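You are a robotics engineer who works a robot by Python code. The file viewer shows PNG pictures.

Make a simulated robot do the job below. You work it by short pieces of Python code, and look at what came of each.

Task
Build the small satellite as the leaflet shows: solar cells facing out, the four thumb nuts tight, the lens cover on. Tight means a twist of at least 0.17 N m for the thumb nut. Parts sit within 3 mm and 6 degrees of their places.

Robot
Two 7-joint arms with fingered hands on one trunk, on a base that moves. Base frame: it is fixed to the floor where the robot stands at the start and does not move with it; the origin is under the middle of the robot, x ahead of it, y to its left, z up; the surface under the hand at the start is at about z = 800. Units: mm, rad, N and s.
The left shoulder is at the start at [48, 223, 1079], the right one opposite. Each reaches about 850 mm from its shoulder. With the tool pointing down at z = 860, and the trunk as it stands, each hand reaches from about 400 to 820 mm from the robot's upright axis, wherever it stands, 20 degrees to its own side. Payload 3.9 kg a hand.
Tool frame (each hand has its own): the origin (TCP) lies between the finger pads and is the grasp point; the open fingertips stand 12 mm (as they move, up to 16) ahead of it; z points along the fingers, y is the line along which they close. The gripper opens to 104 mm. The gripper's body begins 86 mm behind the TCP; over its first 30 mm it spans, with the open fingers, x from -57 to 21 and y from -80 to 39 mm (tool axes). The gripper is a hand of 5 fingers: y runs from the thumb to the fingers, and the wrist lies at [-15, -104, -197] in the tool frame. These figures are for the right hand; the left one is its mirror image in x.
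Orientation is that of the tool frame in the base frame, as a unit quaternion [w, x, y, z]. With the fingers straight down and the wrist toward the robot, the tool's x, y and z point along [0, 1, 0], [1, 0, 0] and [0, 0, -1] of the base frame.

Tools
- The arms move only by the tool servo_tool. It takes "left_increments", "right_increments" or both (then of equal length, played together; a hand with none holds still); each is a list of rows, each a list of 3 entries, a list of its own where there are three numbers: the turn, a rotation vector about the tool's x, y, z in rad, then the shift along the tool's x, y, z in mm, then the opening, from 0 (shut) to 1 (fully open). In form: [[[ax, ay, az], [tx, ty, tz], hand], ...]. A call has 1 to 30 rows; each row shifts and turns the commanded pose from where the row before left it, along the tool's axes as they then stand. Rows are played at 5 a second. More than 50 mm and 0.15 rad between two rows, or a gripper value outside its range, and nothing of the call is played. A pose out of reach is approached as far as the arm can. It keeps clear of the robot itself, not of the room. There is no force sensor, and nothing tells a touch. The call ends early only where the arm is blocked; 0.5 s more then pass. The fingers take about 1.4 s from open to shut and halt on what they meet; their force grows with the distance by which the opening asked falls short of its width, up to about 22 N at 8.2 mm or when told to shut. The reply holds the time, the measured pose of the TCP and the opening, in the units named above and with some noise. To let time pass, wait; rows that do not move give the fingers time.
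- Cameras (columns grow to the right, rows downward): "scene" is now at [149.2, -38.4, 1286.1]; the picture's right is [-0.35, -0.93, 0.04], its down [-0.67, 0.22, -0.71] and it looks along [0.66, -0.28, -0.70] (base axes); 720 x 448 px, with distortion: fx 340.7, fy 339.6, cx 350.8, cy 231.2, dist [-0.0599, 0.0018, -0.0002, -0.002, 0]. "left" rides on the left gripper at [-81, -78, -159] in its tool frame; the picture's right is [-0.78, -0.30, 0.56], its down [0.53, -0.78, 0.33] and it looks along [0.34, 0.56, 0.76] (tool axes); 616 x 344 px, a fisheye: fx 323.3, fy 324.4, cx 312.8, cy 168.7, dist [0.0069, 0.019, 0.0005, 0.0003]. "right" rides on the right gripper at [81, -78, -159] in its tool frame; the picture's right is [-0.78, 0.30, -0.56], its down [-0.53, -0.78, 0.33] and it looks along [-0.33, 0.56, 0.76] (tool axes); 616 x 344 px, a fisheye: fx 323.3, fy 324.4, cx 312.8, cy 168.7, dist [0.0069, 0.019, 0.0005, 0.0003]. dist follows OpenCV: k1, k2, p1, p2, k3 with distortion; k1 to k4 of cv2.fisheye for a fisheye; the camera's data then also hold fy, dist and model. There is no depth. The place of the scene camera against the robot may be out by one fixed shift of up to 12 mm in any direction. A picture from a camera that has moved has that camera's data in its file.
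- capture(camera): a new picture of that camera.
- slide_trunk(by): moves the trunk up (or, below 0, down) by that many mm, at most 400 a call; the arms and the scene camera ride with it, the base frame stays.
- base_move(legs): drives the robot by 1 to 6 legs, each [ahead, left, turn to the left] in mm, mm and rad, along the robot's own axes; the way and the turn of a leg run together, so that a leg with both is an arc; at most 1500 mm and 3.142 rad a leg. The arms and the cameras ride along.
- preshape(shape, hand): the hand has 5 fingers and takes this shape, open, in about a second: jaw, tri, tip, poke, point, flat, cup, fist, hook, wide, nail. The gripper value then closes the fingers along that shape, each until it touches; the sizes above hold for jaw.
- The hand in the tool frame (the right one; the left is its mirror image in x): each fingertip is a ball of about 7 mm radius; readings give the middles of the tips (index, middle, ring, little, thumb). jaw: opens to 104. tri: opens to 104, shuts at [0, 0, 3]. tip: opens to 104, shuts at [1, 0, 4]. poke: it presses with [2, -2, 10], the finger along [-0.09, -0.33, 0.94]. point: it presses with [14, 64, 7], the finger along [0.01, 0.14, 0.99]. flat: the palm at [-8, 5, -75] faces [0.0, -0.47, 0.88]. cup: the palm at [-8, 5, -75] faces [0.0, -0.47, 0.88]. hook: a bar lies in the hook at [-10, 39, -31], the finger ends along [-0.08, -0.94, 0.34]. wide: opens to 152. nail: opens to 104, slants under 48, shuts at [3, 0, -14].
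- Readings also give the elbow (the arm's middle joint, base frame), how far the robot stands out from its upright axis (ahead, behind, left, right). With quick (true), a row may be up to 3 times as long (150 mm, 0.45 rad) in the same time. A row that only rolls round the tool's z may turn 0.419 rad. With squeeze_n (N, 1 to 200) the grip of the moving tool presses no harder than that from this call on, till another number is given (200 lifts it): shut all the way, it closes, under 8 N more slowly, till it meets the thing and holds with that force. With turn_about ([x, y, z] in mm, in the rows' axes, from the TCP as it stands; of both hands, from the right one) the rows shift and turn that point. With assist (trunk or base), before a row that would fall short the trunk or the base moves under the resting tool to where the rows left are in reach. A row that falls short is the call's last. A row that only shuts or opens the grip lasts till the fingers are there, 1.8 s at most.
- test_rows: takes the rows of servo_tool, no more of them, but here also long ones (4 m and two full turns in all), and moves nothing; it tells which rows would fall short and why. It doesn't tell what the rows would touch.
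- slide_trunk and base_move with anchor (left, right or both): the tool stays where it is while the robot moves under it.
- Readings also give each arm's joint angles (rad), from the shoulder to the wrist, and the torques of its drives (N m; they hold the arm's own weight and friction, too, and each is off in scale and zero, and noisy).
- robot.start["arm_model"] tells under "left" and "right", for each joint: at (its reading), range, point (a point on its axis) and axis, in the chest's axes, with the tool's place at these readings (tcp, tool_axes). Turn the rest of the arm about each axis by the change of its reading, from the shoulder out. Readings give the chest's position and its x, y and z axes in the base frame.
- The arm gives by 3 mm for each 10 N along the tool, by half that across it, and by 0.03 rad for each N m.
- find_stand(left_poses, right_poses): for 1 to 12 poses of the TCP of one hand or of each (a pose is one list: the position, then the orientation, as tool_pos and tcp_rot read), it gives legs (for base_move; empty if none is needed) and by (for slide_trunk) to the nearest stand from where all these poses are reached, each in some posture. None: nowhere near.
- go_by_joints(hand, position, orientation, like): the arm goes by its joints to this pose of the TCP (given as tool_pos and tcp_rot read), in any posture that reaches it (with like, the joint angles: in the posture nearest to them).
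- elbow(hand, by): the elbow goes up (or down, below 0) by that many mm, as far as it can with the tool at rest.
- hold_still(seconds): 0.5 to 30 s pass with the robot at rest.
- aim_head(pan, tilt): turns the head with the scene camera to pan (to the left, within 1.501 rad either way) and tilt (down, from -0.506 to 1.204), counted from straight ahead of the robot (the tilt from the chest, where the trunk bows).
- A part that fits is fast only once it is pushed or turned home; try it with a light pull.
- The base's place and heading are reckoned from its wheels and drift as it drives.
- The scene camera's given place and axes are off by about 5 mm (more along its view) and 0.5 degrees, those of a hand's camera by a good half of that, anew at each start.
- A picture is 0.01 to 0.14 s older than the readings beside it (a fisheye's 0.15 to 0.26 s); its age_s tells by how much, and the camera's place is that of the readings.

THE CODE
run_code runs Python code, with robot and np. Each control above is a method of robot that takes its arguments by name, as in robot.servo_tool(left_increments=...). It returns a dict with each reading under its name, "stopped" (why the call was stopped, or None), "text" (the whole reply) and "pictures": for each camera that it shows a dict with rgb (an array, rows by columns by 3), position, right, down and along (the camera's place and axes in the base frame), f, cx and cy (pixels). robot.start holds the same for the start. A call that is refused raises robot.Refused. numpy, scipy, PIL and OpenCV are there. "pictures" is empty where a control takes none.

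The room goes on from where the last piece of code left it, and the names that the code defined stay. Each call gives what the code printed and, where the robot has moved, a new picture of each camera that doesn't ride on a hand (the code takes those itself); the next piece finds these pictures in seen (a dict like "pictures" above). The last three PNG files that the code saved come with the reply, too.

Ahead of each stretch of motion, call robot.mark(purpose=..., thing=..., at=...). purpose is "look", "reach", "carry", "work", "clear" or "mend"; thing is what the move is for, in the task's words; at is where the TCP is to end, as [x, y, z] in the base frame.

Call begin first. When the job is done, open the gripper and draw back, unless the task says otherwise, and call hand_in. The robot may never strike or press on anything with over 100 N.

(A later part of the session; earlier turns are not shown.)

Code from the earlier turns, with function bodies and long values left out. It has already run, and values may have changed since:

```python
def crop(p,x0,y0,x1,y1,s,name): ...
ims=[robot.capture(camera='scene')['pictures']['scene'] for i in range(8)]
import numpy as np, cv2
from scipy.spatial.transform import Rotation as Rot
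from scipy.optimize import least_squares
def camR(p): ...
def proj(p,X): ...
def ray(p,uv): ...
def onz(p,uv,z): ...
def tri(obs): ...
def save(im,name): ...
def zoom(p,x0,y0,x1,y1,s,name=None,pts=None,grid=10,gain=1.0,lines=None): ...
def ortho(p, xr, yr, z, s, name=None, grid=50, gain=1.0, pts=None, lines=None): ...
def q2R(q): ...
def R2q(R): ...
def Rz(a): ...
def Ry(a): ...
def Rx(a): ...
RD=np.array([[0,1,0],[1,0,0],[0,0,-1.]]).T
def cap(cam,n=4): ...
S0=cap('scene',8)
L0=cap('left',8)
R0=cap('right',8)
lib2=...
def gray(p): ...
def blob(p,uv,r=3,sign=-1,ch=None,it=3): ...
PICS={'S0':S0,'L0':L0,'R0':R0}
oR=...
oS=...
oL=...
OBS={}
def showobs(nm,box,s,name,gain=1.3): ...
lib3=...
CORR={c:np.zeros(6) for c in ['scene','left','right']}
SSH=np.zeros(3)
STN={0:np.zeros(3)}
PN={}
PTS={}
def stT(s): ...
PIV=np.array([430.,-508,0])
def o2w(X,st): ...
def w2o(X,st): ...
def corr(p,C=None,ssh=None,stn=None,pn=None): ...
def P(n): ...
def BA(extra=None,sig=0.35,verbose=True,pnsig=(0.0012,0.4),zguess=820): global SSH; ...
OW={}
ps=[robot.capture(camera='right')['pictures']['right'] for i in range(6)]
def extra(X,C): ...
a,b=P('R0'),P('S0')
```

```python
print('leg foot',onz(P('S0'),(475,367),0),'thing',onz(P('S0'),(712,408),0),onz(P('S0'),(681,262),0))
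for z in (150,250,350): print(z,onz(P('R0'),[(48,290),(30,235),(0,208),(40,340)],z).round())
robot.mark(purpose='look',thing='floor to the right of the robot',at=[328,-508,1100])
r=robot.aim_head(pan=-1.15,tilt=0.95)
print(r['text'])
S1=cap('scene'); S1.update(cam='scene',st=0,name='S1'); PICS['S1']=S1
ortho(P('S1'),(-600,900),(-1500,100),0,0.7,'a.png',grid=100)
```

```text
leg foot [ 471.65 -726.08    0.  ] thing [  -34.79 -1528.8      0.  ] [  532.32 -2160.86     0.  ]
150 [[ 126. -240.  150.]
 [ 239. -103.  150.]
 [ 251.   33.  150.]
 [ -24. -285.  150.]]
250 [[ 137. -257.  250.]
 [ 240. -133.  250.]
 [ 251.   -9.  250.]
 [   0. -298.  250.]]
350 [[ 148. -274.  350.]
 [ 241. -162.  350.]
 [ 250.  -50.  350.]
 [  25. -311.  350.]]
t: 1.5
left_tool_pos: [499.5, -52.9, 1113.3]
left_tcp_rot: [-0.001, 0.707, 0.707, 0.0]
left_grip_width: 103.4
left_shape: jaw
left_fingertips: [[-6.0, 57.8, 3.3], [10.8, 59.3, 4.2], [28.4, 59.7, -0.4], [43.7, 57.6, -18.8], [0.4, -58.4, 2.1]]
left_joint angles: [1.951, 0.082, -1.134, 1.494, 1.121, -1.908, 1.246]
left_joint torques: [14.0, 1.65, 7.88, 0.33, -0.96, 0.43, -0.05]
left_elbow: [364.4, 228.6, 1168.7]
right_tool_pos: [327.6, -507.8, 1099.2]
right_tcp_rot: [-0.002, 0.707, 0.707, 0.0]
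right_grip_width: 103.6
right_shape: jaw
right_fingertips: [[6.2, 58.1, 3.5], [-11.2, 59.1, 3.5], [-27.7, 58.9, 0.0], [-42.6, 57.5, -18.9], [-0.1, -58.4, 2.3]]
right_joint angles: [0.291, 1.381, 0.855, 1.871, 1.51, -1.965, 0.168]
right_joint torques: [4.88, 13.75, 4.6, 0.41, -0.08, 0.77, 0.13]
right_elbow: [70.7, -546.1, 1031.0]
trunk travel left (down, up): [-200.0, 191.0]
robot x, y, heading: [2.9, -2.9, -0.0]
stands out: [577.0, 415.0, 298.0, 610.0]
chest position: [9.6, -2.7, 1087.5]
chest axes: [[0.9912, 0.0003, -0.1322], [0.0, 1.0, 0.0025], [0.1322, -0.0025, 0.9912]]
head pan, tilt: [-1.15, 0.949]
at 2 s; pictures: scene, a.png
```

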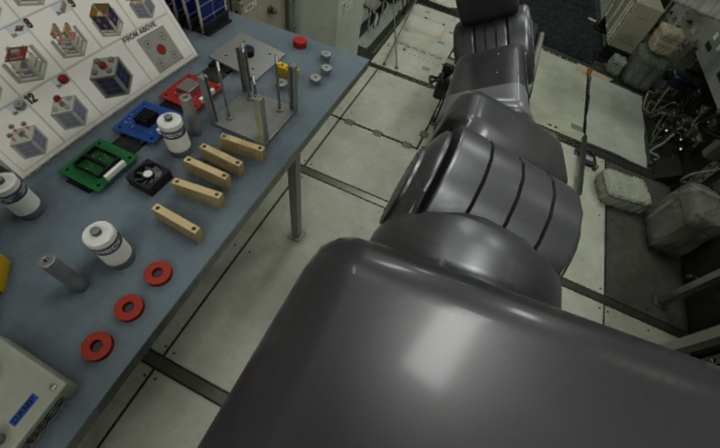

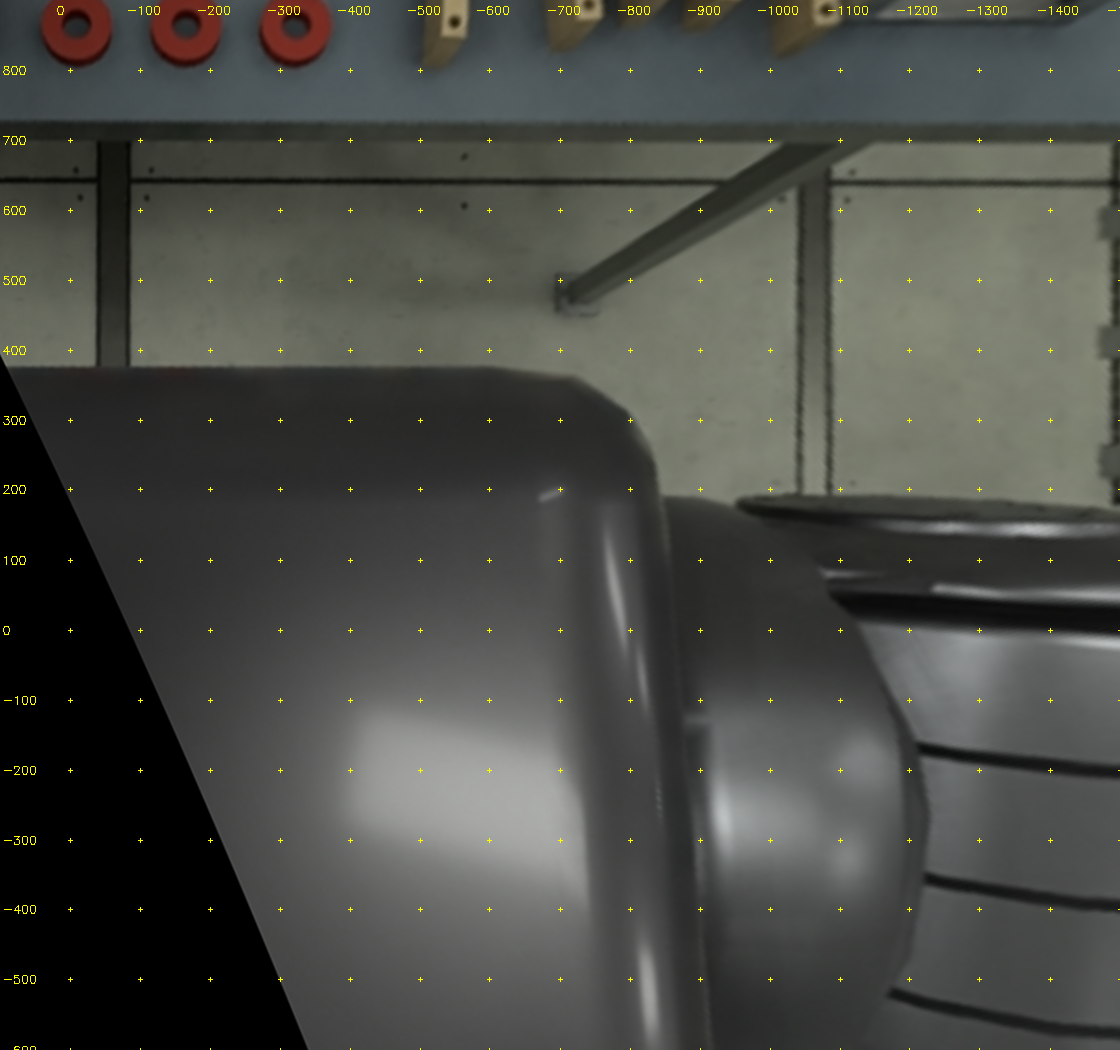

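```python
lib4 = r'''
AM=robot.start['arm_model']
def rod(ax,a):
    K=np.array([[0,-ax[2],ax[1]],[ax[2],0,-ax[0]],[-ax[1],ax[0],0]]); return np.eye(3)+np.sin(a)*K+(1-np.cos(a))*K@K
def fk(h,q,full=False):
    m=AM[h]; R=np.eye(3); t=np.zeros(3); J=[]
    for i in range(7):
        ax=np.array(m['axis'][i]); ax=ax/np.linalg.norm(ax); p=np.array(m['point'][i])
        J.append((R@p+t,R@ax))
        Ri=rod(ax,q[i]-m['at'][i]); t=R@(p-Ri@p)+t; R=R@Ri
    pos=R@np.array(m['tcp'])+t; Rt=R@np.array(m['tool_axes']).T
    return (pos,Rt,J) if full else (pos,Rt)
def ik(h,pos,R,q0,chest,CR,it=80,mid=0.02):
    pc=CR.T@(np.asarray(pos)-chest); Rc=CR.T@R
    rg=np.array(AM[h]['range']); q=np.array(q0,float); c=rg.mean(1); w=(rg[:,1]-rg[:,0])/2
    for k in range(it):
        p,Rt,J=fk(h,q,True)
        u,s,vt=np.linalg.svd(Rc@Rt.T)
        e=np.concatenate([(pc-p)/300,Rot.from_matrix(u@vt).as_rotvec()])
        Jm=np.array([np.concatenate([np.cross(a,p-o)/300,a]) for o,a in J]).T
        Ji=Jm.T@np.linalg.inv(Jm@Jm.T+1e-4*np.eye(6))
        g=-((q-c)/w)**5/w
        dq=Ji@e+(np.eye(7)-Ji@Jm)@g*(0.3 if k<it-8 else 0)
        n=np.abs(dq).max()
        if n>0.25: dq*=0.25/n
        q=np.clip(q+dq,rg[:,0]+0.01,rg[:,1]-0.01)
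    p,Rt,J=fk(h,q,True)
    err=np.linalg.norm(p-pc)+300*np.linalg.norm(Rt-Rc)/1.414
    return q,err,np.min(np.minimum(q-rg[:,0],rg[:,1]-q)),CR@J[3][0]+chest
def RT(yaw,roll=0,pitch=0):
    # yaw about the vertical; roll about tool y; pitch about tool x
    return Rz(yaw)@RD@Ry(roll)@Rx(pitch)
'''
open('lib.py','a').write(lib4); exec(lib4)
CR=np.array(r['chest axes']).T
qR=np.array(r['right_joint angles']); qL=np.array(r['left_joint angles'])
tests=[('right','frame y0',(427,-504,870),0),('right','frame y90',(427,-504,840),90),('right','frame y180',(480,-504,1000),180),('right','frame y180 lo',(480,-504,900),180),('right','frame y-90',(427,-450,1000),-90),('right','frame y-90 lo',(427,-450,900),-90),
('right','green',(577,-272,812),0),('right','sp1',(387,-240,825),90),('right','panel far',(790,-730,1000),0),('right','nut',(380,-730,812),45),('right','bat',(445,-650,825),90),
('left','sp6',(523,186,825),0),('left','bat',(550,-58,825),-50),('left','frame',(427,-480,850),-90),('left','frame hi',(427,-480,960),-90),('left','green',(577,-272,812),0),('left','frame y0',(427,-504,870),0)]
for sy,sx,dz in [(-430,0,0),(-430,0,100),(-430,-50,100),(-350,0,100)]:
    print('stand',sx,sy,dz)
    for h,n,pos,yaw in tests:
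        q=qR if h=='right' else qL
        ch=np.array([9.6+sx,sy,1087.5+dz])
        for yy in np.linspace(0,yaw,1+int(abs(yaw)//45)+1)[1:]:
            q,e,m,el=ik(h,pos,RT(yy),q,ch,CR,it=40)
        print('  ',h,n,'err %.0f margin %.2f'%(e,m),q,'elbow',(el-[sx,sy,0]).round())
```

```text
stand 0 -430 0
   right frame y0 err 29 margin 0.01 [-1.08  2.56  1.15  2.27  1.   -1.32  1.85] elbow [ 316. -386. 1171.]
   right frame y90 err 0 margin 0.08 [-1.08  2.46  0.96  1.91  2.23 -0.6  -0.81] elbow [ 299. -415. 1162.]
   right frame y180 err 231 margin 0.01 [-1.13  2.56  1.39  1.15  2.42 -1.99 -2.14] elbow [ 320. -385. 1162.]
   right frame y180 lo err 232 margin 0.01 [-1.14  2.56  1.24  1.23  2.38 -1.79 -2.24] elbow [ 321. -386. 1156.]
   right frame y-90 err 298 margin 0.01 [-0.94  2.56  1.36  1.68  2.01 -1.99  2.99] elbow [ 299. -385. 1212.]
   right frame y-90 lo err 281 margin 0.01 [-1.13  2.56  1.29  1.76  1.85 -1.88  2.99] elbow [ 320. -386. 1161.]
   right green err 548 margin 0.01 [-1.14  2.56  1.22  1.65  1.   -1.28  1.9 ] elbow [ 321. -386. 1155.]
   right sp1 err 388 margin 0.01 [-1.14  2.56  1.23  1.84  1.53 -0.55  0.2 ] elbow [ 321. -386. 1156.]
   right panel far err 303 margin 0.01 [-1.14  2.56  1.2   0.3   1.95 -1.04  0.  ] elbow [ 321. -386. 1155.]
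   right nut err 0 margin 0.31 [-0.    1.25  0.08  2.2   1.42 -1.08 -0.24] elbow [  54. -531.  974.]
   right bat err 0 margin 0.64 [ 1.05  0.99 -0.88  1.78  1.78 -1.36 -0.94] elbow [ 209. -486.  973.]
   left sp6 err 0 margin 1.11 [ 1.19  1.35 -1.09  1.14  1.67 -0.88 -0.3 ] elbow [ 130.  542. 1044.]
   left bat err 0 margin 0.89 [ 1.21  1.11 -1.03  1.4   1.76 -1.12 -0.73] elbow [ 196.  511. 1011.]
   left frame err 0 margin 0.74 [ 1.5   0.42 -1.42  1.77  1.57 -1.05 -0.28] elbow [ 349.  342. 1019.]
   left frame hi err 0 margin 0.77 [ 1.69  0.4  -1.31  1.74  1.75 -1.19 -0.23] elbow [ 358.  335. 1081.]
   left green err 0 margin 0.73 [ 1.41  0.7  -1.39  1.76  0.78 -1.28  1.11] elbow [ 301.  422. 1006.]
   left frame y0 err 0 margin 0.44 [ 1.84  0.09 -1.73  1.92  1.03 -1.56  1.87] elbow [ 373.  235. 1122.]
stand 0 -430 100
   right frame y0 err 0 margin 0.28 [ 0.96  0.55 -1.19  2.19  0.37 -1.73  1.29] elbow [ 266. -376.  990.]
   right frame y90 err 0 margin 0.70 [ 1.03  0.71 -1.14  1.81  1.47 -1.12 -0.67] elbow [ 258. -419. 1024.]
   right frame y180 err 232 margin 0.01 [-1.14  2.56  1.24  1.23  2.38 -1.79 -2.24] elbow [ 321. -386. 1256.]
   right frame y180 lo err 279 margin 0.01 [-1.14  2.56  1.04  1.24 -0.75  1.57  0.79] elbow [ 321. -387. 1252.]
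   right frame y-90 err 281 margin 0.01 [-1.13  2.56  1.29  1.76  1.85 -1.88  2.99] elbow [ 320. -386. 1261.]
   right frame y-90 lo err 297 margin 0.01 [-1.14  2.56  1.16  1.79  1.7  -1.73  2.99] elbow [ 321. -386. 1254.]
   right green err 621 margin 0.01 [-1.14  2.56  1.07  1.67  0.84 -1.21  2.09] elbow [ 321. -387. 1253.]
   right sp1 err 464 margin 0.01 [-1.14  2.56  1.05  1.85  1.14 -0.38  0.5 ] elbow [ 321. -387. 1252.]
   right panel far err 179 margin 0.01 [-1.14  2.56  0.94  0.66  2.02 -0.76  0.18] elbow [ 321. -388. 1250.]
   right nut err 0 margin 0.45 [-0.06  0.94  0.01  2.07  1.19 -1.09 -0.44] elbow [  32. -485.  986.]
   right bat err 0 margin 0.71 [ 0.8   0.89 -0.79  1.67  1.62 -1.29 -1.09] elbow [ 193. -467. 1017.]
   left sp6 err 0 margin 0.97 [ 1.03  1.25 -1.14  1.01  1.79 -0.67 -0.44] elbow [ 146.  531. 1111.]
   left bat err 0 margin 1.06 [ 1.05  1.04 -1.06  1.29  1.78 -0.94 -0.88] elbow [ 198.  499. 1076.]
   left frame err 0 margin 0.81 [ 1.32  0.41 -1.5   1.69  1.44 -0.92 -0.38] elbow [ 335.  337. 1066.]
   left frame hi err 0 margin 0.74 [ 1.52  0.42 -1.41  1.77  1.59 -1.06 -0.28] elbow [ 351.  342. 1125.]
   left green err 0 margin 0.88 [ 1.21  0.66 -1.41  1.64  0.59 -1.12  1.14] elbow [ 289.  410. 1054.]
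   left frame y0 err 0 margin 0.41 [ 1.5   0.1  -1.75  1.85  0.7  -1.6   1.82] elbow [ 369.  237. 1110.]
stand -50 -430 100
   right frame y0 err 126 margin 0.01 [-1.14  2.56  0.94  2.05  0.76 -1.12  1.94] elbow [ 321. -388. 1250.]
   right frame y90 err 0 margin 0.85 [ 1.09  0.62 -1.12  1.6   1.53 -1.16 -0.79] elbow [ 280. -395. 1026.]
   right frame y180 err 306 margin 0.01 [-1.14  2.56  1.21  1.01  2.37 -1.86 -2.35] elbow [ 321. -386. 1255.]
   right frame y180 lo err 347 margin 0.01 [-1.14  2.56  1.05  1.04  2.39 -1.66 -2.45] elbow [ 321. -387. 1252.]
   right frame y-90 err 341 margin 0.01 [-1.14  2.56  1.32  1.6   1.76 -1.95  2.99] elbow [ 321. -385. 1257.]
   right frame y-90 lo err 361 margin 0.01 [-1.14  2.56  1.16  1.63  1.67 -1.75  2.99] elbow [ 321. -386. 1254.]
   right green err 646 margin 0.01 [-1.14  2.56  1.06  1.54  0.87 -1.12  2.  ] elbow [ 321. -387. 1252.]
   right sp1 err 479 margin 0.01 [-1.14  2.56  0.99  1.7   1.51 -0.28  0.13] elbow [ 321. -388. 1251.]
   right panel far err 545 margin 0.01 [-1.14  2.56  1.32  0.04  2.46 -1.67 -1.23] elbow [ 321. -385. 1257.]
   right nut err 0 margin 0.60 [ 0.21  0.96 -0.21  1.91  1.22 -1.08 -0.44] elbow [  82. -487.  990.]
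   right bat err 0 margin 0.68 [ 0.94  0.8  -0.87  1.45  1.65 -1.33 -1.17] elbow [ 231. -444. 1023.]
   left sp6 err 0 margin 0.68 [ 1.12  1.05 -1.06  0.71  1.72 -0.78 -0.56] elbow [ 203.  501. 1089.]
   left bat err 0 margin 0.96 [ 1.12  0.86 -1.01  1.01  1.74 -1.04 -0.98] elbow [ 244.  462. 1064.]
   left frame err 0 margin 0.74 [ 1.3   0.34 -1.41  1.47  1.53 -0.99 -0.57] elbow [ 340.  316. 1060.]
   left frame hi err 0 margin 0.76 [ 1.49  0.36 -1.35  1.56  1.64 -1.12 -0.45] elbow [ 356.  322. 1118.]
   left green err 0 margin 0.96 [ 1.24  0.56 -1.39  1.41  0.66 -1.05  1.02] elbow [ 308.  383. 1055.]
   left frame y0 err 0 margin 0.48 [ 1.47  0.11 -1.67  1.7   0.67 -1.52  1.66] elbow [ 366.  242. 1100.]
stand 0 -350 100
   right frame y0 err 0 margin 0.23 [ 0.78  0.77 -0.96  2.28  0.42 -1.6   1.12] elbow [ 206. -438.  990.]
   right frame y90 err 0 margin 0.70 [ 0.89  0.85 -0.94  1.81  1.56 -1.21 -0.87] elbow [ 213. -457. 1022.]
   right frame y180 err 128 margin 0.01 [-1.14  2.56  1.19  1.24  2.33 -1.85 -2.36] elbow [ 321. -386. 1255.]
   right frame y180 lo err 0 margin 0.18 [ 1.66  0.4  -1.77  1.16  2.06 -1.83 -2.37] elbow [ 357. -329. 1160.]
   right frame y-90 err 174 margin 0.01 [-1.14  2.56  1.29  1.84  1.75 -1.95  2.99] elbow [ 321. -385. 1257.]
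   right frame y-90 lo err 201 margin 0.01 [-1.14  2.56  1.12  1.85  1.62 -1.75  2.99] elbow [ 321. -387. 1253.]
   right green err 493 margin 0.01 [-1.14  2.56  1.01  1.67  0.82 -1.1   1.99] elbow [ 321. -387. 1251.]
   right sp1 err 0 margin 0.67 [ 1.19  0.27 -1.45  1.69  1.21 -0.97 -0.23] elbow [ 329. -289. 1023.]
   right panel far err 200 margin 0.01 [-1.14  2.56  0.98  0.43  2.22 -0.82 -0.14] elbow [ 321. -388. 1251.]
   right nut err 0 margin 0.62 [-0.14  0.93  0.24  1.9   1.37 -1.17 -0.72] elbow [  15. -486.  989.]
   right bat err 0 margin 0.62 [ 0.72  0.98 -0.65  1.55  1.7  -1.39 -1.3 ] elbow [ 168. -485. 1027.]
   left sp6 err 0 margin 1.16 [ 1.05  1.31 -1.25  1.35  1.46 -0.59  0.04] elbow [ 133.  538. 1123.]
   left bat err 0 margin 1.06 [ 1.11  0.98 -1.19  1.45  1.62 -0.85 -0.6 ] elbow [ 216.  488. 1075.]
   left frame err 0 margin 0.58 [ 1.33  0.18 -1.5   1.52  1.38 -0.93 -0.3 ] elbow [ 352.  263. 1061.]
   left frame hi err 0 margin 0.59 [ 1.54  0.19 -1.44  1.6   1.53 -1.04 -0.2 ] elbow [ 370.  267. 1128.]
   left green err 0 margin 0.80 [ 1.25  0.46 -1.47  1.56  0.56 -1.21  1.25] elbow [ 321.  353. 1049.]
   left frame y0 err 0 margin 0.26 [ 1.47 -0.14 -1.72  1.59  0.71 -1.6   1.79] elbow [ 361.  159. 1103.]
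at 2 s; pictures: none, as the robot has not moved
```

```python
lib5 = r'''
def ik(h,pos,R,q0,chest,CR,it=60,reg=0.02):
    pc=CR.T@(np.asarray(pos)-chest); Rc=CR.T@R
    rg=np.array(AM[h]['range']); q=np.array(q0,float); c=rg.mean(1); w=(rg[:,1]-rg[:,0])/2
    for k in range(it):
        p,Rt,J=fk(h,q,True)
        M=Rc@Rt.T; v=0.5*np.array([M[2,1]-M[1,2],M[0,2]-M[2,0],M[1,0]-M[0,1]]); s=np.linalg.norm(v)
        v=v/(s+1e-9)*np.arctan2(s,(np.trace(M)-1)/2)
        e=np.concatenate([(pc-p)/300,v])
        Jm=np.array([np.concatenate([np.cross(a,p-o)/300,a]) for o,a in J]).T
        n=np.linalg.svd(Jm)[2][-1]
        g=-((q-c)/w)**5/w
        dq=Jm.T@np.linalg.solve(Jm@Jm.T+2e-3*np.eye(6),e)
        if k<it-10: dq=dq+n*np.clip(n@g*0.3,-0.05,0.05)
        m=np.abs(dq).max()
        if m>0.2: dq*=0.2/m
        q=np.clip(q+dq,rg[:,0]+0.01,rg[:,1]-0.01)
    p,Rt,J=fk(h,q,True)
    err=np.linalg.norm(p-pc)+300*np.linalg.norm(Rt-Rc)/1.414
    return q,err,np.min(np.minimum(q-rg[:,0],rg[:,1]-q)),CR@J[3][0]+chest
'''
open('lib.py','a').write(lib5); exec(lib5)
qn=np.array([1.0,0.8,-1.0,1.7,1.2,-1.1,0.])
for sy,sx,dz in [(-430,0,0),(-430,0,100),(-380,0,100),(-380,0,180)]:
    print('stand',sx,sy,dz)
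    for h,n,pos,yaw in tests:
        q=qn
        ch=np.array([9.6+sx,sy,1087.5+dz])
        for yy in np.linspace(0,yaw,1+int(abs(yaw)//45)+1)[1:]:
            q,e,m,el=ik(h,pos,RT(yy),q,ch,CR,it=40)
        print('  ',h,n,'err %.0f margin %.2f'%(e,m),q,'elbow',(el-[sx,sy,0]).round())
```

```text
stand 0 -430 0
   right frame y0 err 0 margin 0.25 [ 1.53  0.6  -1.44  2.27  0.83 -1.71  1.56] elbow [ 325. -390. 1034.]
   right frame y90 err 0 margin 0.61 [ 1.32  0.76 -1.22  1.91  1.65 -1.17 -0.53] elbow [ 283. -433.  993.]
   right frame y180 err 15 margin 0.01 [ 2.05  0.17 -1.85  1.    2.46 -2.   -2.24] elbow [ 356. -258. 1185.]
   right frame y180 lo err 0 margin 0.08 [ 1.82  0.22 -1.73  1.09  2.24 -1.92 -2.22] elbow [ 370. -273. 1113.]
   right frame y-90 err 0 margin 0.19 [ 2.43 -0.07 -2.08  1.5   2.18 -1.82  2.79] elbow [ 297. -180. 1289.]
   right frame y-90 lo err 0 margin 0.06 [ 2.22 -0.08 -2.11  1.57  2.04 -1.71  2.94] elbow [ 335. -176. 1232.]
   right green err 0 margin 0.20 [ 1.41 -0.2  -1.37  1.07  0.59 -1.43  1.24] elbow [ 353. -135.  992.]
   right sp1 err 0 margin 0.45 [ 1.46  0.04 -1.47  1.59  1.36 -1.01 -0.06] elbow [ 367. -215. 1001.]
   right panel far err 28 margin 0.23 [ 1.81  0.25 -1.    0.27  1.01 -1.15 -0.02] elbow [ 367. -286. 1124.]
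   right nut err 0 margin 0.31 [ 0.71  1.56 -0.83  2.2   1.54 -0.74 -0.2 ] elbow [  69. -548. 1071.]
   right bat err 0 margin 0.70 [ 1.13  1.03 -1.    1.78  1.82 -1.31 -0.95] elbow [ 209. -492.  989.]
   left sp6 err 0 margin 1.04 [ 0.94  1.3  -0.72  1.14  1.54 -0.96 -0.3 ] elbow [ 130.  538. 1021.]
   left bat err 0 margin 0.81 [ 1.08  1.06 -0.83  1.4   1.67 -1.19 -0.72] elbow [196. 505. 990.]
   left frame err 0 margin 0.74 [ 1.45  0.41 -1.36  1.77  1.53 -1.1  -0.28] elbow [ 347.  339. 1006.]
   left frame hi err 0 margin 0.77 [ 1.67  0.39 -1.29  1.74  1.74 -1.21 -0.23] elbow [ 358.  334. 1076.]
   left green err 0 margin 0.61 [ 1.2   0.65 -1.11  1.76  0.67 -1.4   0.97] elbow [291. 410. 956.]
   left frame y0 err 0 margin 0.27 [ 1.64  0.1  -1.55  1.92  0.88 -1.74  1.75] elbow [ 375.  239. 1058.]
stand 0 -430 100
   right frame y0 err 0 margin 0.31 [ 1.03  0.57 -1.27  2.19  0.41 -1.7   1.35] elbow [ 276. -382. 1006.]
   right frame y90 err 0 margin 0.70 [ 1.11  0.73 -1.25  1.81  1.51 -1.05 -0.66] elbow [ 265. -425. 1041.]
   right frame y180 err 0 margin 0.08 [ 1.82  0.22 -1.73  1.09  2.24 -1.92 -2.22] elbow [ 370. -273. 1213.]
   right frame y180 lo err 0 margin 0.18 [ 1.62  0.21 -1.71  1.05  2.07 -1.83 -2.28] elbow [ 372. -268. 1150.]
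   right frame y-90 err 0 margin 0.06 [ 2.22 -0.08 -2.11  1.57  2.04 -1.71  2.94] elbow [ 335. -176. 1332.]
   right frame y-90 lo err 15 margin 0.01 [ 1.99 -0.11 -2.17  1.53  1.87 -1.62  2.99] elbow [ 362. -166. 1260.]
   right green err 0 margin 0.15 [ 1.2  -0.25 -1.35  0.91  0.38 -1.27  1.22] elbow [ 325. -121. 1033.]
   right sp1 err 0 margin 0.43 [ 1.21  0.03 -1.48  1.48  1.19 -0.95 -0.19] elbow [ 339. -211. 1026.]
   right panel far err 16 margin 0.01 [ 1.71  0.16 -0.97  0.04  1.05 -0.96 -0.15] elbow [ 374. -257. 1194.]
   right nut err 0 margin 0.45 [ 0.59  1.43 -0.98  2.07  1.33 -0.56 -0.21] elbow [  86. -542. 1127.]
   right bat err 0 margin 0.84 [ 0.96  0.97 -1.04  1.67  1.73 -1.16 -1.11] elbow [ 202. -481. 1051.]
   left sp6 err 0 margin 0.97 [ 0.79  1.2  -0.73  1.01  1.59 -0.77 -0.42] elbow [ 141.  526. 1083.]
   left bat err 0 margin 0.97 [ 0.91  0.98 -0.82  1.29  1.64 -1.04 -0.86] elbow [ 194.  490. 1050.]
   left frame err 0 margin 0.80 [ 1.23  0.4  -1.37  1.69  1.37 -1.02 -0.4 ] elbow [ 325.  334. 1040.]
   left frame hi err 0 margin 0.74 [ 1.47  0.41 -1.35  1.77  1.55 -1.11 -0.28] elbow [ 349.  339. 1112.]
   left green err 0 margin 0.77 [ 0.97  0.59 -1.05  1.64  0.47 -1.24  0.93] elbow [264. 392. 996.]
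   left frame y0 err 0 margin 0.21 [ 1.15  0.1  -1.41  1.85  0.39 -1.8   1.49] elbow [ 328.  238. 1008.]
stand 0 -380 100
   right frame y0 err 0 margin 0.26 [ 0.97  0.74 -1.19  2.26  0.44 -1.61  1.28] elbow [ 243. -427. 1014.]
   right frame y90 err 0 margin 0.69 [ 1.06  0.84 -1.18  1.82  1.59 -1.08 -0.79] elbow [ 239. -453. 1047.]
   right frame y180 err 0 margin 0.08 [ 1.84  0.34 -1.77  1.17  2.23 -1.93 -2.27] elbow [ 361. -312. 1220.]
   right frame y180 lo err 0 margin 0.18 [ 1.64  0.33 -1.74  1.13  2.06 -1.83 -2.33] elbow [ 364. -308. 1156.]
   right frame y-90 err 0 margin 0.07 [ 2.26  0.05 -2.15  1.71  1.99 -1.66  2.93] elbow [ 333. -219. 1343.]
   right frame y-90 lo err 18 margin 0.01 [ 2.02  0.02 -2.2   1.68  1.81 -1.59  2.99] elbow [ 364. -211. 1269.]
   right green err 0 margin 0.32 [ 1.15 -0.08 -1.3   1.13  0.35 -1.33  1.2 ] elbow [ 328. -173. 1014.]
   right sp1 err 0 margin 0.58 [ 1.2   0.18 -1.47  1.62  1.2  -0.96 -0.2 ] elbow [ 334. -260. 1023.]
   right panel far err 25 margin 0.07 [ 1.7   0.26 -0.97  0.1   1.09 -0.97 -0.21] elbow [ 369. -288. 1188.]
   right nut err 0 margin 0.55 [ 0.51  1.51 -0.92  1.97  1.64 -0.51 -0.54] elbow [  73. -546. 1150.]
   right bat err 0 margin 0.78 [ 0.9   1.03 -0.96  1.61  1.8  -1.22 -1.24] elbow [ 183. -493. 1056.]
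   left sp6 err 0 margin 1.20 [ 0.75  1.25 -0.79  1.24  1.46 -0.71 -0.15] elbow [ 128.  532. 1092.]
   left bat err 0 margin 1.02 [ 0.93  0.96 -0.89  1.4   1.56 -0.99 -0.7 ] elbow [ 201.  485. 1047.]
   left frame err 0 margin 0.66 [ 1.25  0.26 -1.41  1.59  1.34 -1.   -0.34] elbow [ 339.  290. 1042.]
   left frame hi err 0 margin 0.67 [ 1.49  0.27 -1.38  1.67  1.52 -1.09 -0.22] elbow [ 363.  294. 1116.]
   left green err 0 margin 0.71 [ 0.99  0.47 -1.1   1.6   0.42 -1.3   0.99] elbow [282. 358. 991.]
   left frame y0 err 0 margin 0.22 [ 1.17 -0.05 -1.44  1.7   0.39 -1.78  1.51] elbow [ 331.  190. 1016.]
stand 0 -380 180
   right frame y0 err 0 margin 0.40 [ 0.69  0.68 -1.1   2.12  0.21 -1.46  1.18] elbow [ 197. -413. 1038.]
   right frame y90 err 0 margin 0.84 [ 0.95  0.79 -1.24  1.67  1.55 -0.96 -0.93] elbow [ 232. -439. 1097.]
   right frame y180 err 0 margin 0.16 [ 1.68  0.34 -1.75  1.15  2.1  -1.84 -2.31] elbow [ 364. -310. 1249.]
   right frame y180 lo err 0 margin 0.24 [ 1.47  0.28 -1.7   1.01  1.92 -1.77 -2.41] elbow [ 359. -293. 1183.]
   right frame y-90 err 11 margin 0.01 [ 2.08  0.02 -2.2   1.69  1.86 -1.59  2.99] elbow [ 358. -210. 1367.]
   right frame y-90 lo err 21 margin 0.01 [ 1.51  0.15 -1.85  1.58  1.32 -1.91  2.99] elbow [ 368. -250. 1191.]
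   right green err 0 margin 0.25 [ 1.03 -0.15 -1.29  0.91  0.22 -1.13  1.19] elbow [ 303. -152. 1063.]
   right sp1 err 0 margin 0.55 [ 1.04  0.15 -1.48  1.46  1.13 -0.87 -0.35] elbow [ 308. -250. 1060.]
   right panel far err 28 margin 0.07 [ 1.57  0.26 -0.98  0.1   1.13 -0.84 -0.23] elbow [ 368. -288. 1227.]
   right nut err 0 margin 0.72 [ 0.57  1.36 -1.12  1.8   1.63 -0.39 -0.66] elbow [  92. -537. 1185.]
   right bat err 0 margin 0.88 [ 0.81  0.94 -1.    1.45  1.77 -1.12 -1.39] elbow [ 187. -475. 1105.]
   left sp6 err 0 margin 1.02 [ 0.69  1.11 -0.8   1.05  1.5  -0.59 -0.3 ] elbow [ 144.  512. 1131.]
   left bat err 0 margin 1.13 [ 0.84  0.86 -0.89  1.23  1.57 -0.88 -0.86] elbow [ 204.  463. 1094.]
   left frame err 0 margin 0.62 [ 1.1   0.22 -1.42  1.45  1.27 -0.91 -0.48] elbow [ 317.  279. 1078.]
   left frame hi err 0 margin 0.66 [ 1.32  0.26 -1.4   1.62  1.38 -1.03 -0.3 ] elbow [ 347.  292. 1141.]
   left green err 0 margin 0.80 [ 0.85  0.4  -1.06  1.43  0.29 -1.12  0.96] elbow [ 259.  337. 1034.]
   left frame y0 err 0 margin 0.34 [ 0.89 -0.06 -1.36  1.57  0.09 -1.65  1.36] elbow [ 275.  187. 1024.]
at 2 s; pictures: none, as the robot has not moved
```

```python
robot.mark(purpose='reach',thing='green board and satellite frame',at=[328,-888,1100])
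r=robot.base_move(legs=[[0,-380,0]],anchor='left')
print(r['text'])
r=robot.aim_head(pan=-0.12,tilt=0.72)
print(r['text'])
STN[1]=np.zeros(3); CUR=1
def snap(cam,name,n=4):
    p=cap(cam,n); p.update(cam=cam,st=CUR,name=name); PICS[name]=p; return p
snap('scene','S2',8); snap('right','R2'); snap('left','L2')
zoom(PICS['S2'],0,0,720,448,2.5,'a.png',grid=50,gain=1.2); zoom(PICS['R2'],0,0,616,344,2.5,'b.png',grid=50,gain=1.2)
```

```text
t: 9.5
left_tool_pos: [501.6, -55.4, 1115.6]
left_tcp_rot: [-0.001, 0.707, 0.707, 0.0]
left_grip_width: 103.4
left_shape: jaw
left_fingertips: [[-6.0, 57.8, 3.3], [10.8, 59.3, 4.2], [28.4, 59.7, -0.4], [43.7, 57.6, -18.8], [0.4, -58.4, 2.1]]
left_joint angles: [1.778, 1.014, -0.869, 1.751, 1.312, -1.813, 0.6]
left_joint torques: [10.53, -0.18, 7.49, 0.78, -0.66, 1.02, -0.05]
left_elbow: [237.5, 111.3, 1102.4]
right_tool_pos: [326.8, -890.9, 1100.8]
right_tcp_rot: [-0.001, 0.708, 0.706, 0.001]
right_grip_width: 103.8
right_shape: jaw
right_fingertips: [[6.2, 58.1, 3.5], [-11.2, 59.1, 3.5], [-27.7, 58.9, 0.0], [-42.6, 57.5, -18.9], [-0.1, -58.4, 2.3]]
right_joint angles: [0.297, 1.393, 0.857, 1.859, 1.517, -1.967, 0.164]
right_joint torques: [4.99, 13.44, 4.51, 0.53, -0.1, 0.75, 0.09]
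right_elbow: [68.8, -929.6, 1036.5]
trunk travel left (down, up): [-198.0, 194.0]
robot x, y, heading: [1.8, -381.2, 0.004]
stands out: [577.0, 416.0, 569.0, 609.0]
chest position: [10.5, -382.9, 1083.9]
chest axes: [[0.9908, -0.0007, -0.1351], [0.0009, 1.0, 0.0014], [0.1351, -0.0015, 0.9908]]
head pan, tilt: [-1.15, 0.949]
t: 11.2
left_tool_pos: [501.2, -55.8, 1117.3]
left_tcp_rot: [-0.001, 0.707, 0.707, 0.0]
left_grip_width: 103.4
left_shape: jaw
left_fingertips: [[-6.0, 57.8, 3.3], [10.8, 59.3, 4.2], [28.4, 59.7, -0.4], [43.7, 57.6, -18.8], [0.4, -58.4, 2.1]]
left_joint angles: [1.785, 1.009, -0.869, 1.745, 1.312, -1.819, 0.599]
left_joint torques: [10.92, -0.9, 7.31, 0.65, -0.64, 1.0, -0.03]
left_elbow: [237.6, 111.6, 1106.9]
right_tool_pos: [328.2, -889.4, 1103.7]
right_tcp_rot: [-0.001, 0.708, 0.706, 0.001]
right_grip_width: 103.8
right_shape: jaw
right_fingertips: [[6.2, 58.1, 3.5], [-11.2, 59.1, 3.5], [-27.7, 58.9, 0.0], [-42.6, 57.5, -18.9], [-0.1, -58.4, 2.3]]
right_joint angles: [0.298, 1.401, 0.855, 1.852, 1.524, -1.963, 0.166]
right_joint torques: [4.78, 13.34, 4.48, 0.45, -0.1, 0.77, 0.1]
right_elbow: [68.3, -929.0, 1036.9]
trunk travel left (down, up): [-198.0, 194.0]
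robot x, y, heading: [1.8, -381.1, 0.004]
stands out: [577.0, 416.0, 569.0, 608.0]
chest position: [10.8, -381.6, 1084.8]
chest axes: [[0.9908, -0.0008, -0.1351], [0.0009, 1.0, 0.0007], [0.1351, -0.0008, 0.9908]]
head pan, tilt: [-0.12, 0.723]
at 11 s; pictures: scene, a.png, b.png
```

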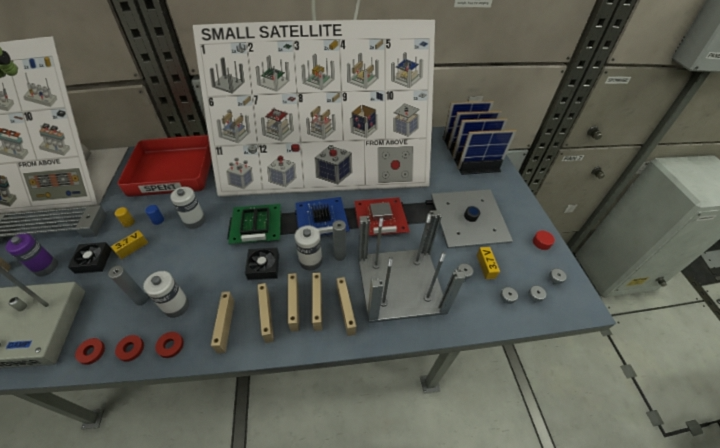

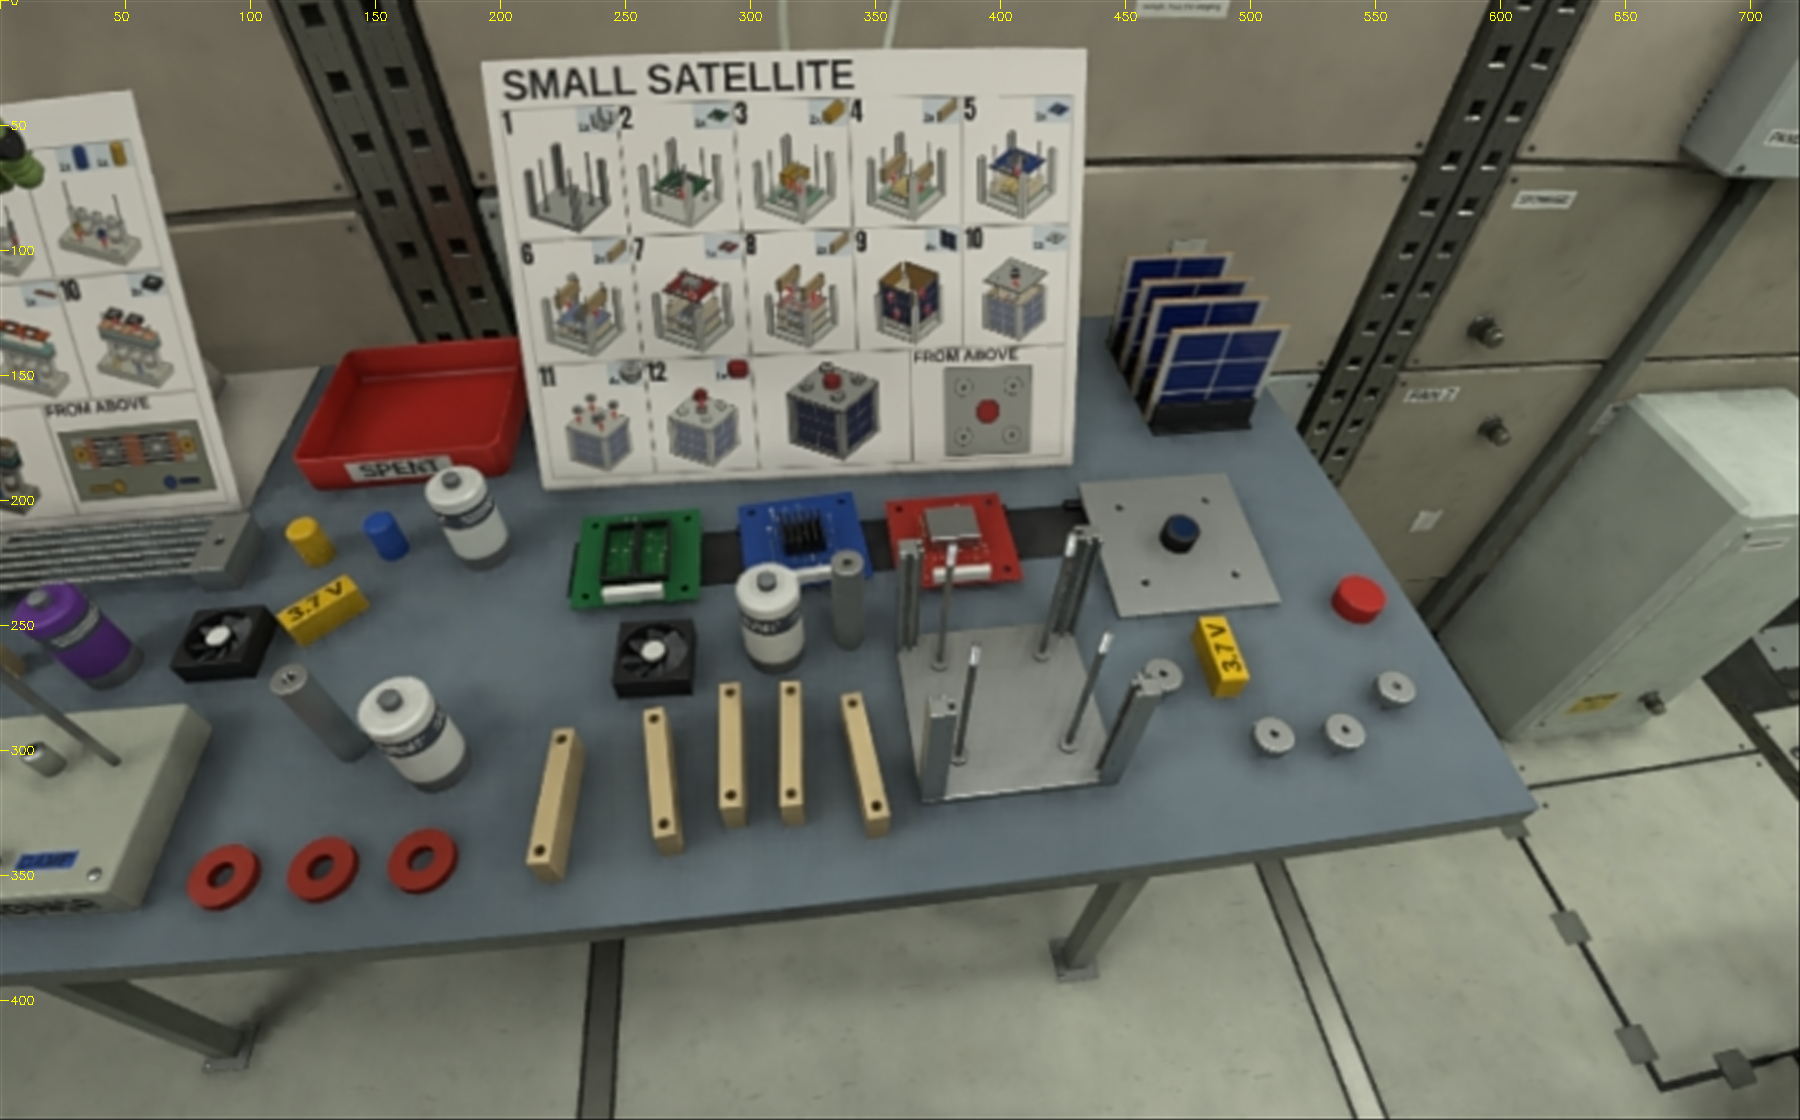

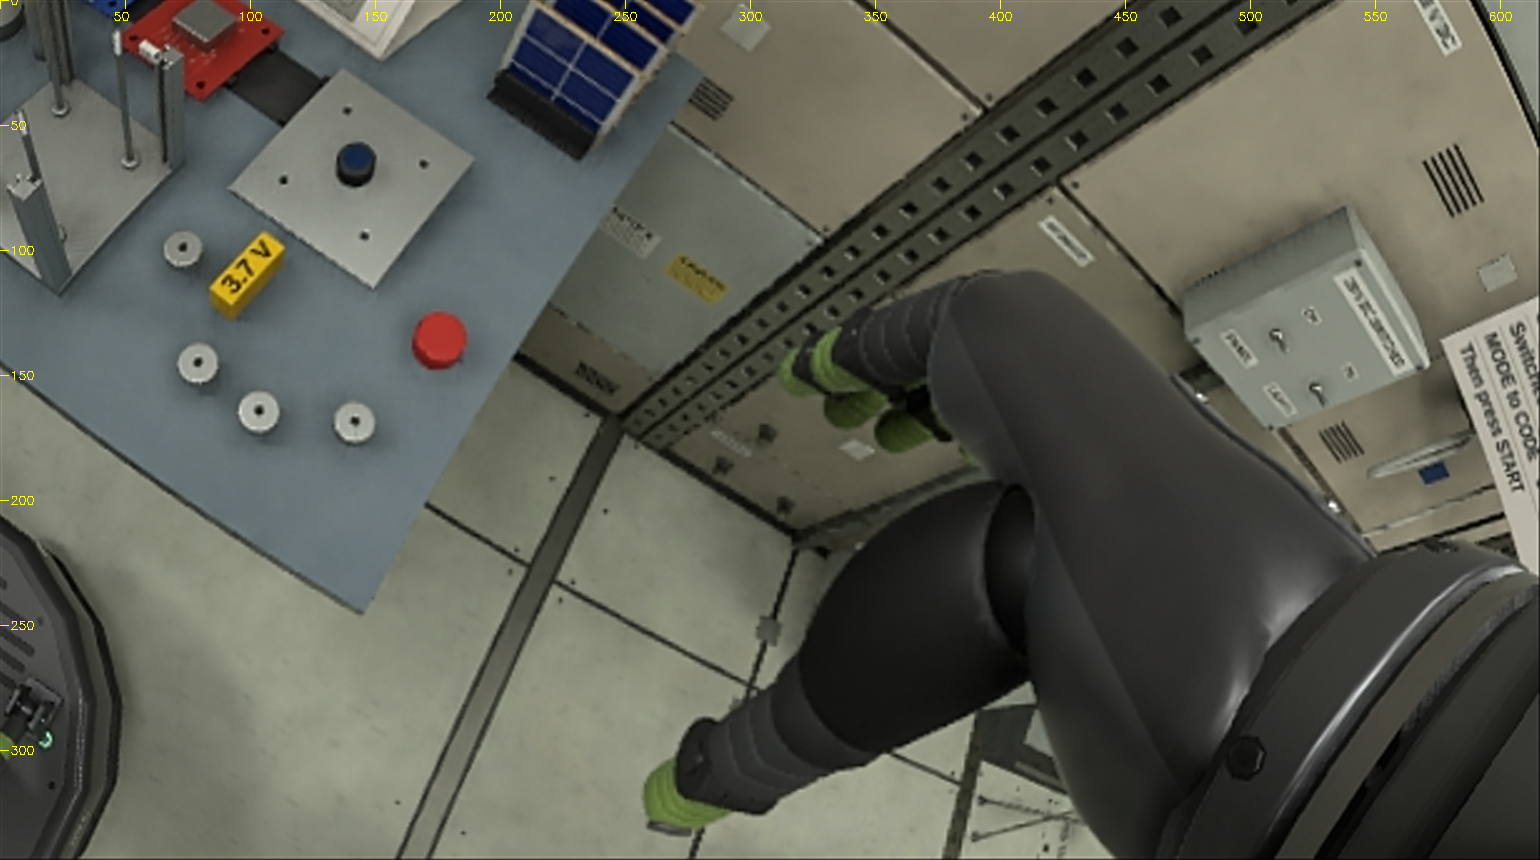

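```python
lib6=r'''
RAD={}
def radius(k):
    if k.startswith('fan'): return 7.5,1
    if k.startswith('ring'): return 9,-1
    return 3.0,-1
def auto(nm,keys=None,maxd=4,skip=(),show=None,off=(0,0)):
    p=P(nm); got=[]
    for k in (keys or list(PTS)):
        if k in skip or k not in PTS or k.startswith('ring'): continue
        X=PTS[k]; uv=proj(p,X)+off; d=np.linalg.norm(X-p['position'])
        rm,sg=radius(k); r=max(2.5,rm*1.45*p['f']/d) if sg<0 else max(5,rm*1.4*p['f']/d)
        b=blob(p,uv,r,sg)
        if b is None or np.hypot(*(b-uv))>maxd: continue
        g=gray(p); an=np.linspace(0,6.28,16,endpoint=False)
        ring=cv2.remap(g,(b[0]+r*np.cos(an))[None].astype(np.float32),(b[1]+r*np.sin(an))[None].astype(np.float32),cv2.INTER_LINEAR)[0]
        c=cv2.getRectSubPix(g,(1,1),(float(b[0]),float(b[1])))[0,0]
        if np.percentile(sg*(c-ring),12)<5: continue
        OBS[(nm,k)]=b; got.append((k,np.round(b-uv,1).tolist()))
    print(nm,got)
'''
open('lib.py','a').write(lib6); exec(lib6)
for n in ['S1','S2','R2','L2']: auto(n)
for nm,o in {'S2':{'n3':(537.8,293.3),'n4':(558.3,275.3),'tNL':(458,233),'tNR':(494,229.8)},'R2':{'n3':(103.5,164.3),'n4':(142,168.5),'tNL':(113.3,72),'tNR':(145.8,94.5),'tFL':(138.8,44),'tFR':(169.5,65.5)}}.items():
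    for k,uv in o.items(): OBS[(nm,k)]=blob(PICS[nm],uv,2.5)
def extra(X,C):
    r=[]
    for grp,s in [([k for k in X if k.startswith('sp')],0.2),([k for k in X if k[0] in 'gbr' and k[1:] in('FL','FR','NL','NR')],0.3),(['tube1','tube2'],0.3),(['fan1','fan2'],0.3),([k for k in X if k in('n1','n2','n3','n4')],0.3)]:
        z=np.array([X[k][2] for k in grp]); r+=list((z-z.mean())/s)
    d=[np.linalg.norm(X['sp%da'%i]-X['sp%db'%i]) for i in range(1,7)]
    for b in 'gbrt':
        for a,c in [('FL','FR'),('FR','NR'),('NR','NL'),('NL','FL')]:
            if b+a in X and b+c in X: d.append(np.linalg.norm(X[b+a]-X[b+c]))
    d=np.array(d); r+=list((d-d.mean())/0.3); extra.d=d
    return r
sol=BA(extra); print(extra.d)
for k,v in PTS.items(): print(k,v)
zoom(PICS['S2'],195,35,440,100,7,'a.png',gain=1.3); zoom(PICS['S2'],195,88,440,198,7,'b.png',gain=1.3); zoom(PICS['S2'],345,180,580,340,7,'c.png',gain=1.3)
```

```text
S1 [('bFL', [-0.4, 1.0]), ('bFR', [-1.0, 0.5]), ('bNL', [-0.6, 0.8]), ('fan1', [-0.7, 0.8]), ('gFL', [-0.4, 1.0]), ('gFR', [-0.3, 0.9]), ('gNL', [-0.5, 0.8]), ('gNR', [-0.4, 1.0]), ('n2', [-0.4, 1.0]), ('rFL', [-0.3, 1.1]), ('rFR', [-0.1, 0.6]), ('rNR', [-0.3, 0.9]), ('sp1a', [-0.7, 0.9]), ('sp1b', [-0.8, 0.9]), ('sp2a', [-0.7, 1.0]), ('sp2b', [-0.8, 0.8]), ('sp3a', [-0.5, 0.9]), ('sp3b', [-0.7, 0.9]), ('sp4a', [-0.6, 0.9]), ('sp4b', [-0.8, 0.9]), ('sp5b', [-0.6, 0.9]), ('tFL', [-0.5, 0.6]), ('tFR', [-0.9, 0.4]), ('tNL', [0.4, 3.0]), ('tNR', [0.0, 2.8]), ('tube1', [-1.6, 1.6]), ('tube2', [-0.6, 0.9])]
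S2 [('bFL', [0.8, -0.5]), ('bFR', [0.6, -0.4]), ('bNL', [2.8, 2.4]), ('fan1', [0.7, -0.5]), ('fan2', [1.0, 0.0]), ('gFL', [1.1, -0.2]), ('gFR', [0.9, -0.1]), ('gNL', [1.1, -0.2]), ('gNR', [1.0, -0.1]), ('n1', [0.5, -0.3]), ('n2', [0.7, -0.4]), ('rFL', [0.5, -0.2]), ('rFR', [1.0, -0.5]), ('rNR', [1.0, -0.6]), ('sp1a', [0.8, -0.4]), ('sp1b', [0.9, -0.7]), ('sp2a', [0.6, -0.4]), ('sp2b', [0.8, -0.5]), ('sp3a', [0.7, -0.4]), ('sp3b', [0.5, -0.5]), ('sp4a', [0.8, -0.5]), ('sp4b', [0.5, -0.5]), ('sp5a', [0.3, -0.3]), ('sp5b', [0.5, -0.5]), ('tFL', [0.7, -0.9]), ('tFR', [0.8, -1.3]), ('tNL', [1.7, 1.5]), ('tNR', [1.1, 1.2]), ('tube1', [2.3, -0.9]), ('tube2', [0.5, -0.5])]
R2 [('n1', [0.9, 0.2]), ('n2', [1.0, 0.4]), ('rFR', [0.1, -0.3]), ('rNR', [0.6, -0.1]), ('tFL', [1.2, -0.5]), ('tFR', [0.9, -0.3])]
L2 [('bFL', [-1.5, -0.6]), ('bFR', [-1.2, -0.4]), ('bNL', [-1.4, -0.5]), ('fan1', [-1.5, -0.3]), ('fan2', [-1.5, -0.8]), ('gFL', [-1.4, -0.4]), ('gFR', [-1.4, -0.2]), ('gNL', [-1.5, -0.6]), ('gNR', [-1.4, -0.4]), ('sp1a', [-1.8, -0.2]), ('sp1b', [-1.9, -0.3]), ('sp2a', [-1.6, 0.0]), ('tube1', [-2.1, -0.7])]
cost 42.153362720735515 nobs 152
scene rot mrad [-8.2  -7.04  4.03] t [-1.73  0.76  7.89]
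left rot mrad [-3.65  0.32 -1.22] t [-0.   -0.75  0.39]
right rot mrad [-0.54  2.18  5.02] t [ 0.18  0.2  -2.75]
ssh [-1.41  3.38 -6.43] {0: array([0., 0., 0.]), 1: array([-0.91, -1.84,  0.82])}
L0 rms 0.10 pn [-0.13 -0.29  0.02  0.09  0.01  0.08] []
L2 rms 0.09 pn [ 0.14  0.53  0.24 -0.07 -0.02 -0.07] []
R0 rms 0.11 pn [ 0.38 -0.13 -0.24 -0.03  0.05  0.02] []
R2 rms 0.10 pn [-0.29 -0.09 -0.19  0.02 -0.05  0.  ] []
S0 rms 0.10 pn [ 0.03  0.41 -0.14 -0.07 -0.06 -0.01] []
S1 rms 0.14 pn [ 0.01  0.14  0.34  0.01 -0.   -0.06] []
S2 rms 0.42 pn [ 0.51 -0.24 -0.16  0.05  0.07  0.04] [('bNL', [-1.7, -2.6])]
[67.85 67.82 67.8  67.93 67.88 67.85 67.84 67.88 67.83 67.84 67.86 67.92 67.77 67.93 68.1  67.81 67.85 67.87 67.87 67.85]
bFL [ 613.03 -355.01  809.66]
bFR [ 617.96 -422.68  809.79]
bNL [ 545.29 -360.18  809.48]
bNR [ 550.24 -427.77  809.62]
fan1 [ 487.03 -290.16  818.9 ]
fan2 [530.74   1.51 818.88]
gFL [ 613.17 -239.44  809.65]
gFR [ 613.09 -307.28  809.68]
gNL [ 545.32 -239.2   809.68]
gNR [ 545.2  -307.02  809.65]
n1 [ 434.72 -612.89  814.02]
n2 [ 383.34 -666.92  814.01]
rFL [ 605.46 -465.67  809.57]
rFR [ 604.9  -533.77  809.79]
rNR [ 537.1  -533.34  809.63]
ring2 [ 359.84 -107.11  820.  ]
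ring3 [ 364.88 -164.94  808.42]
sp1a [ 421.87 -242.06  827.54]
sp1b [ 354.14 -237.91  827.53]
sp2a [ 430.04 -295.04  827.52]
sp2b [ 362.7  -303.07  827.53]
sp3a [ 443.58 -339.85  827.5 ]
sp3b [ 375.77 -339.66  827.53]
sp4a [ 440.77 -376.12  827.51]
sp4b [ 372.93 -372.74  827.51]
sp5a [ 427.81 -412.72  827.52]
sp5b [ 360.2  -418.79  827.51]
sp6a [523.83 222.89 827.52]
sp6b [528.13 155.17 827.52]
tFL [ 583.1  -629.33  815.4 ]
tFR [ 582.89 -697.18  815.53]
tNL [ 515.8  -629.4   806.84]
tNR [ 515.56 -697.27  806.93]
tube1 [ 445.42 -103.19  877.62]
tube2 [ 495.63 -416.87  877.76]
n3 [ 380.48 -713.19  813.99]
n4 [ 406.77 -763.02  814.01]
at 11 s; pictures: a.png, b.png, c.png
```

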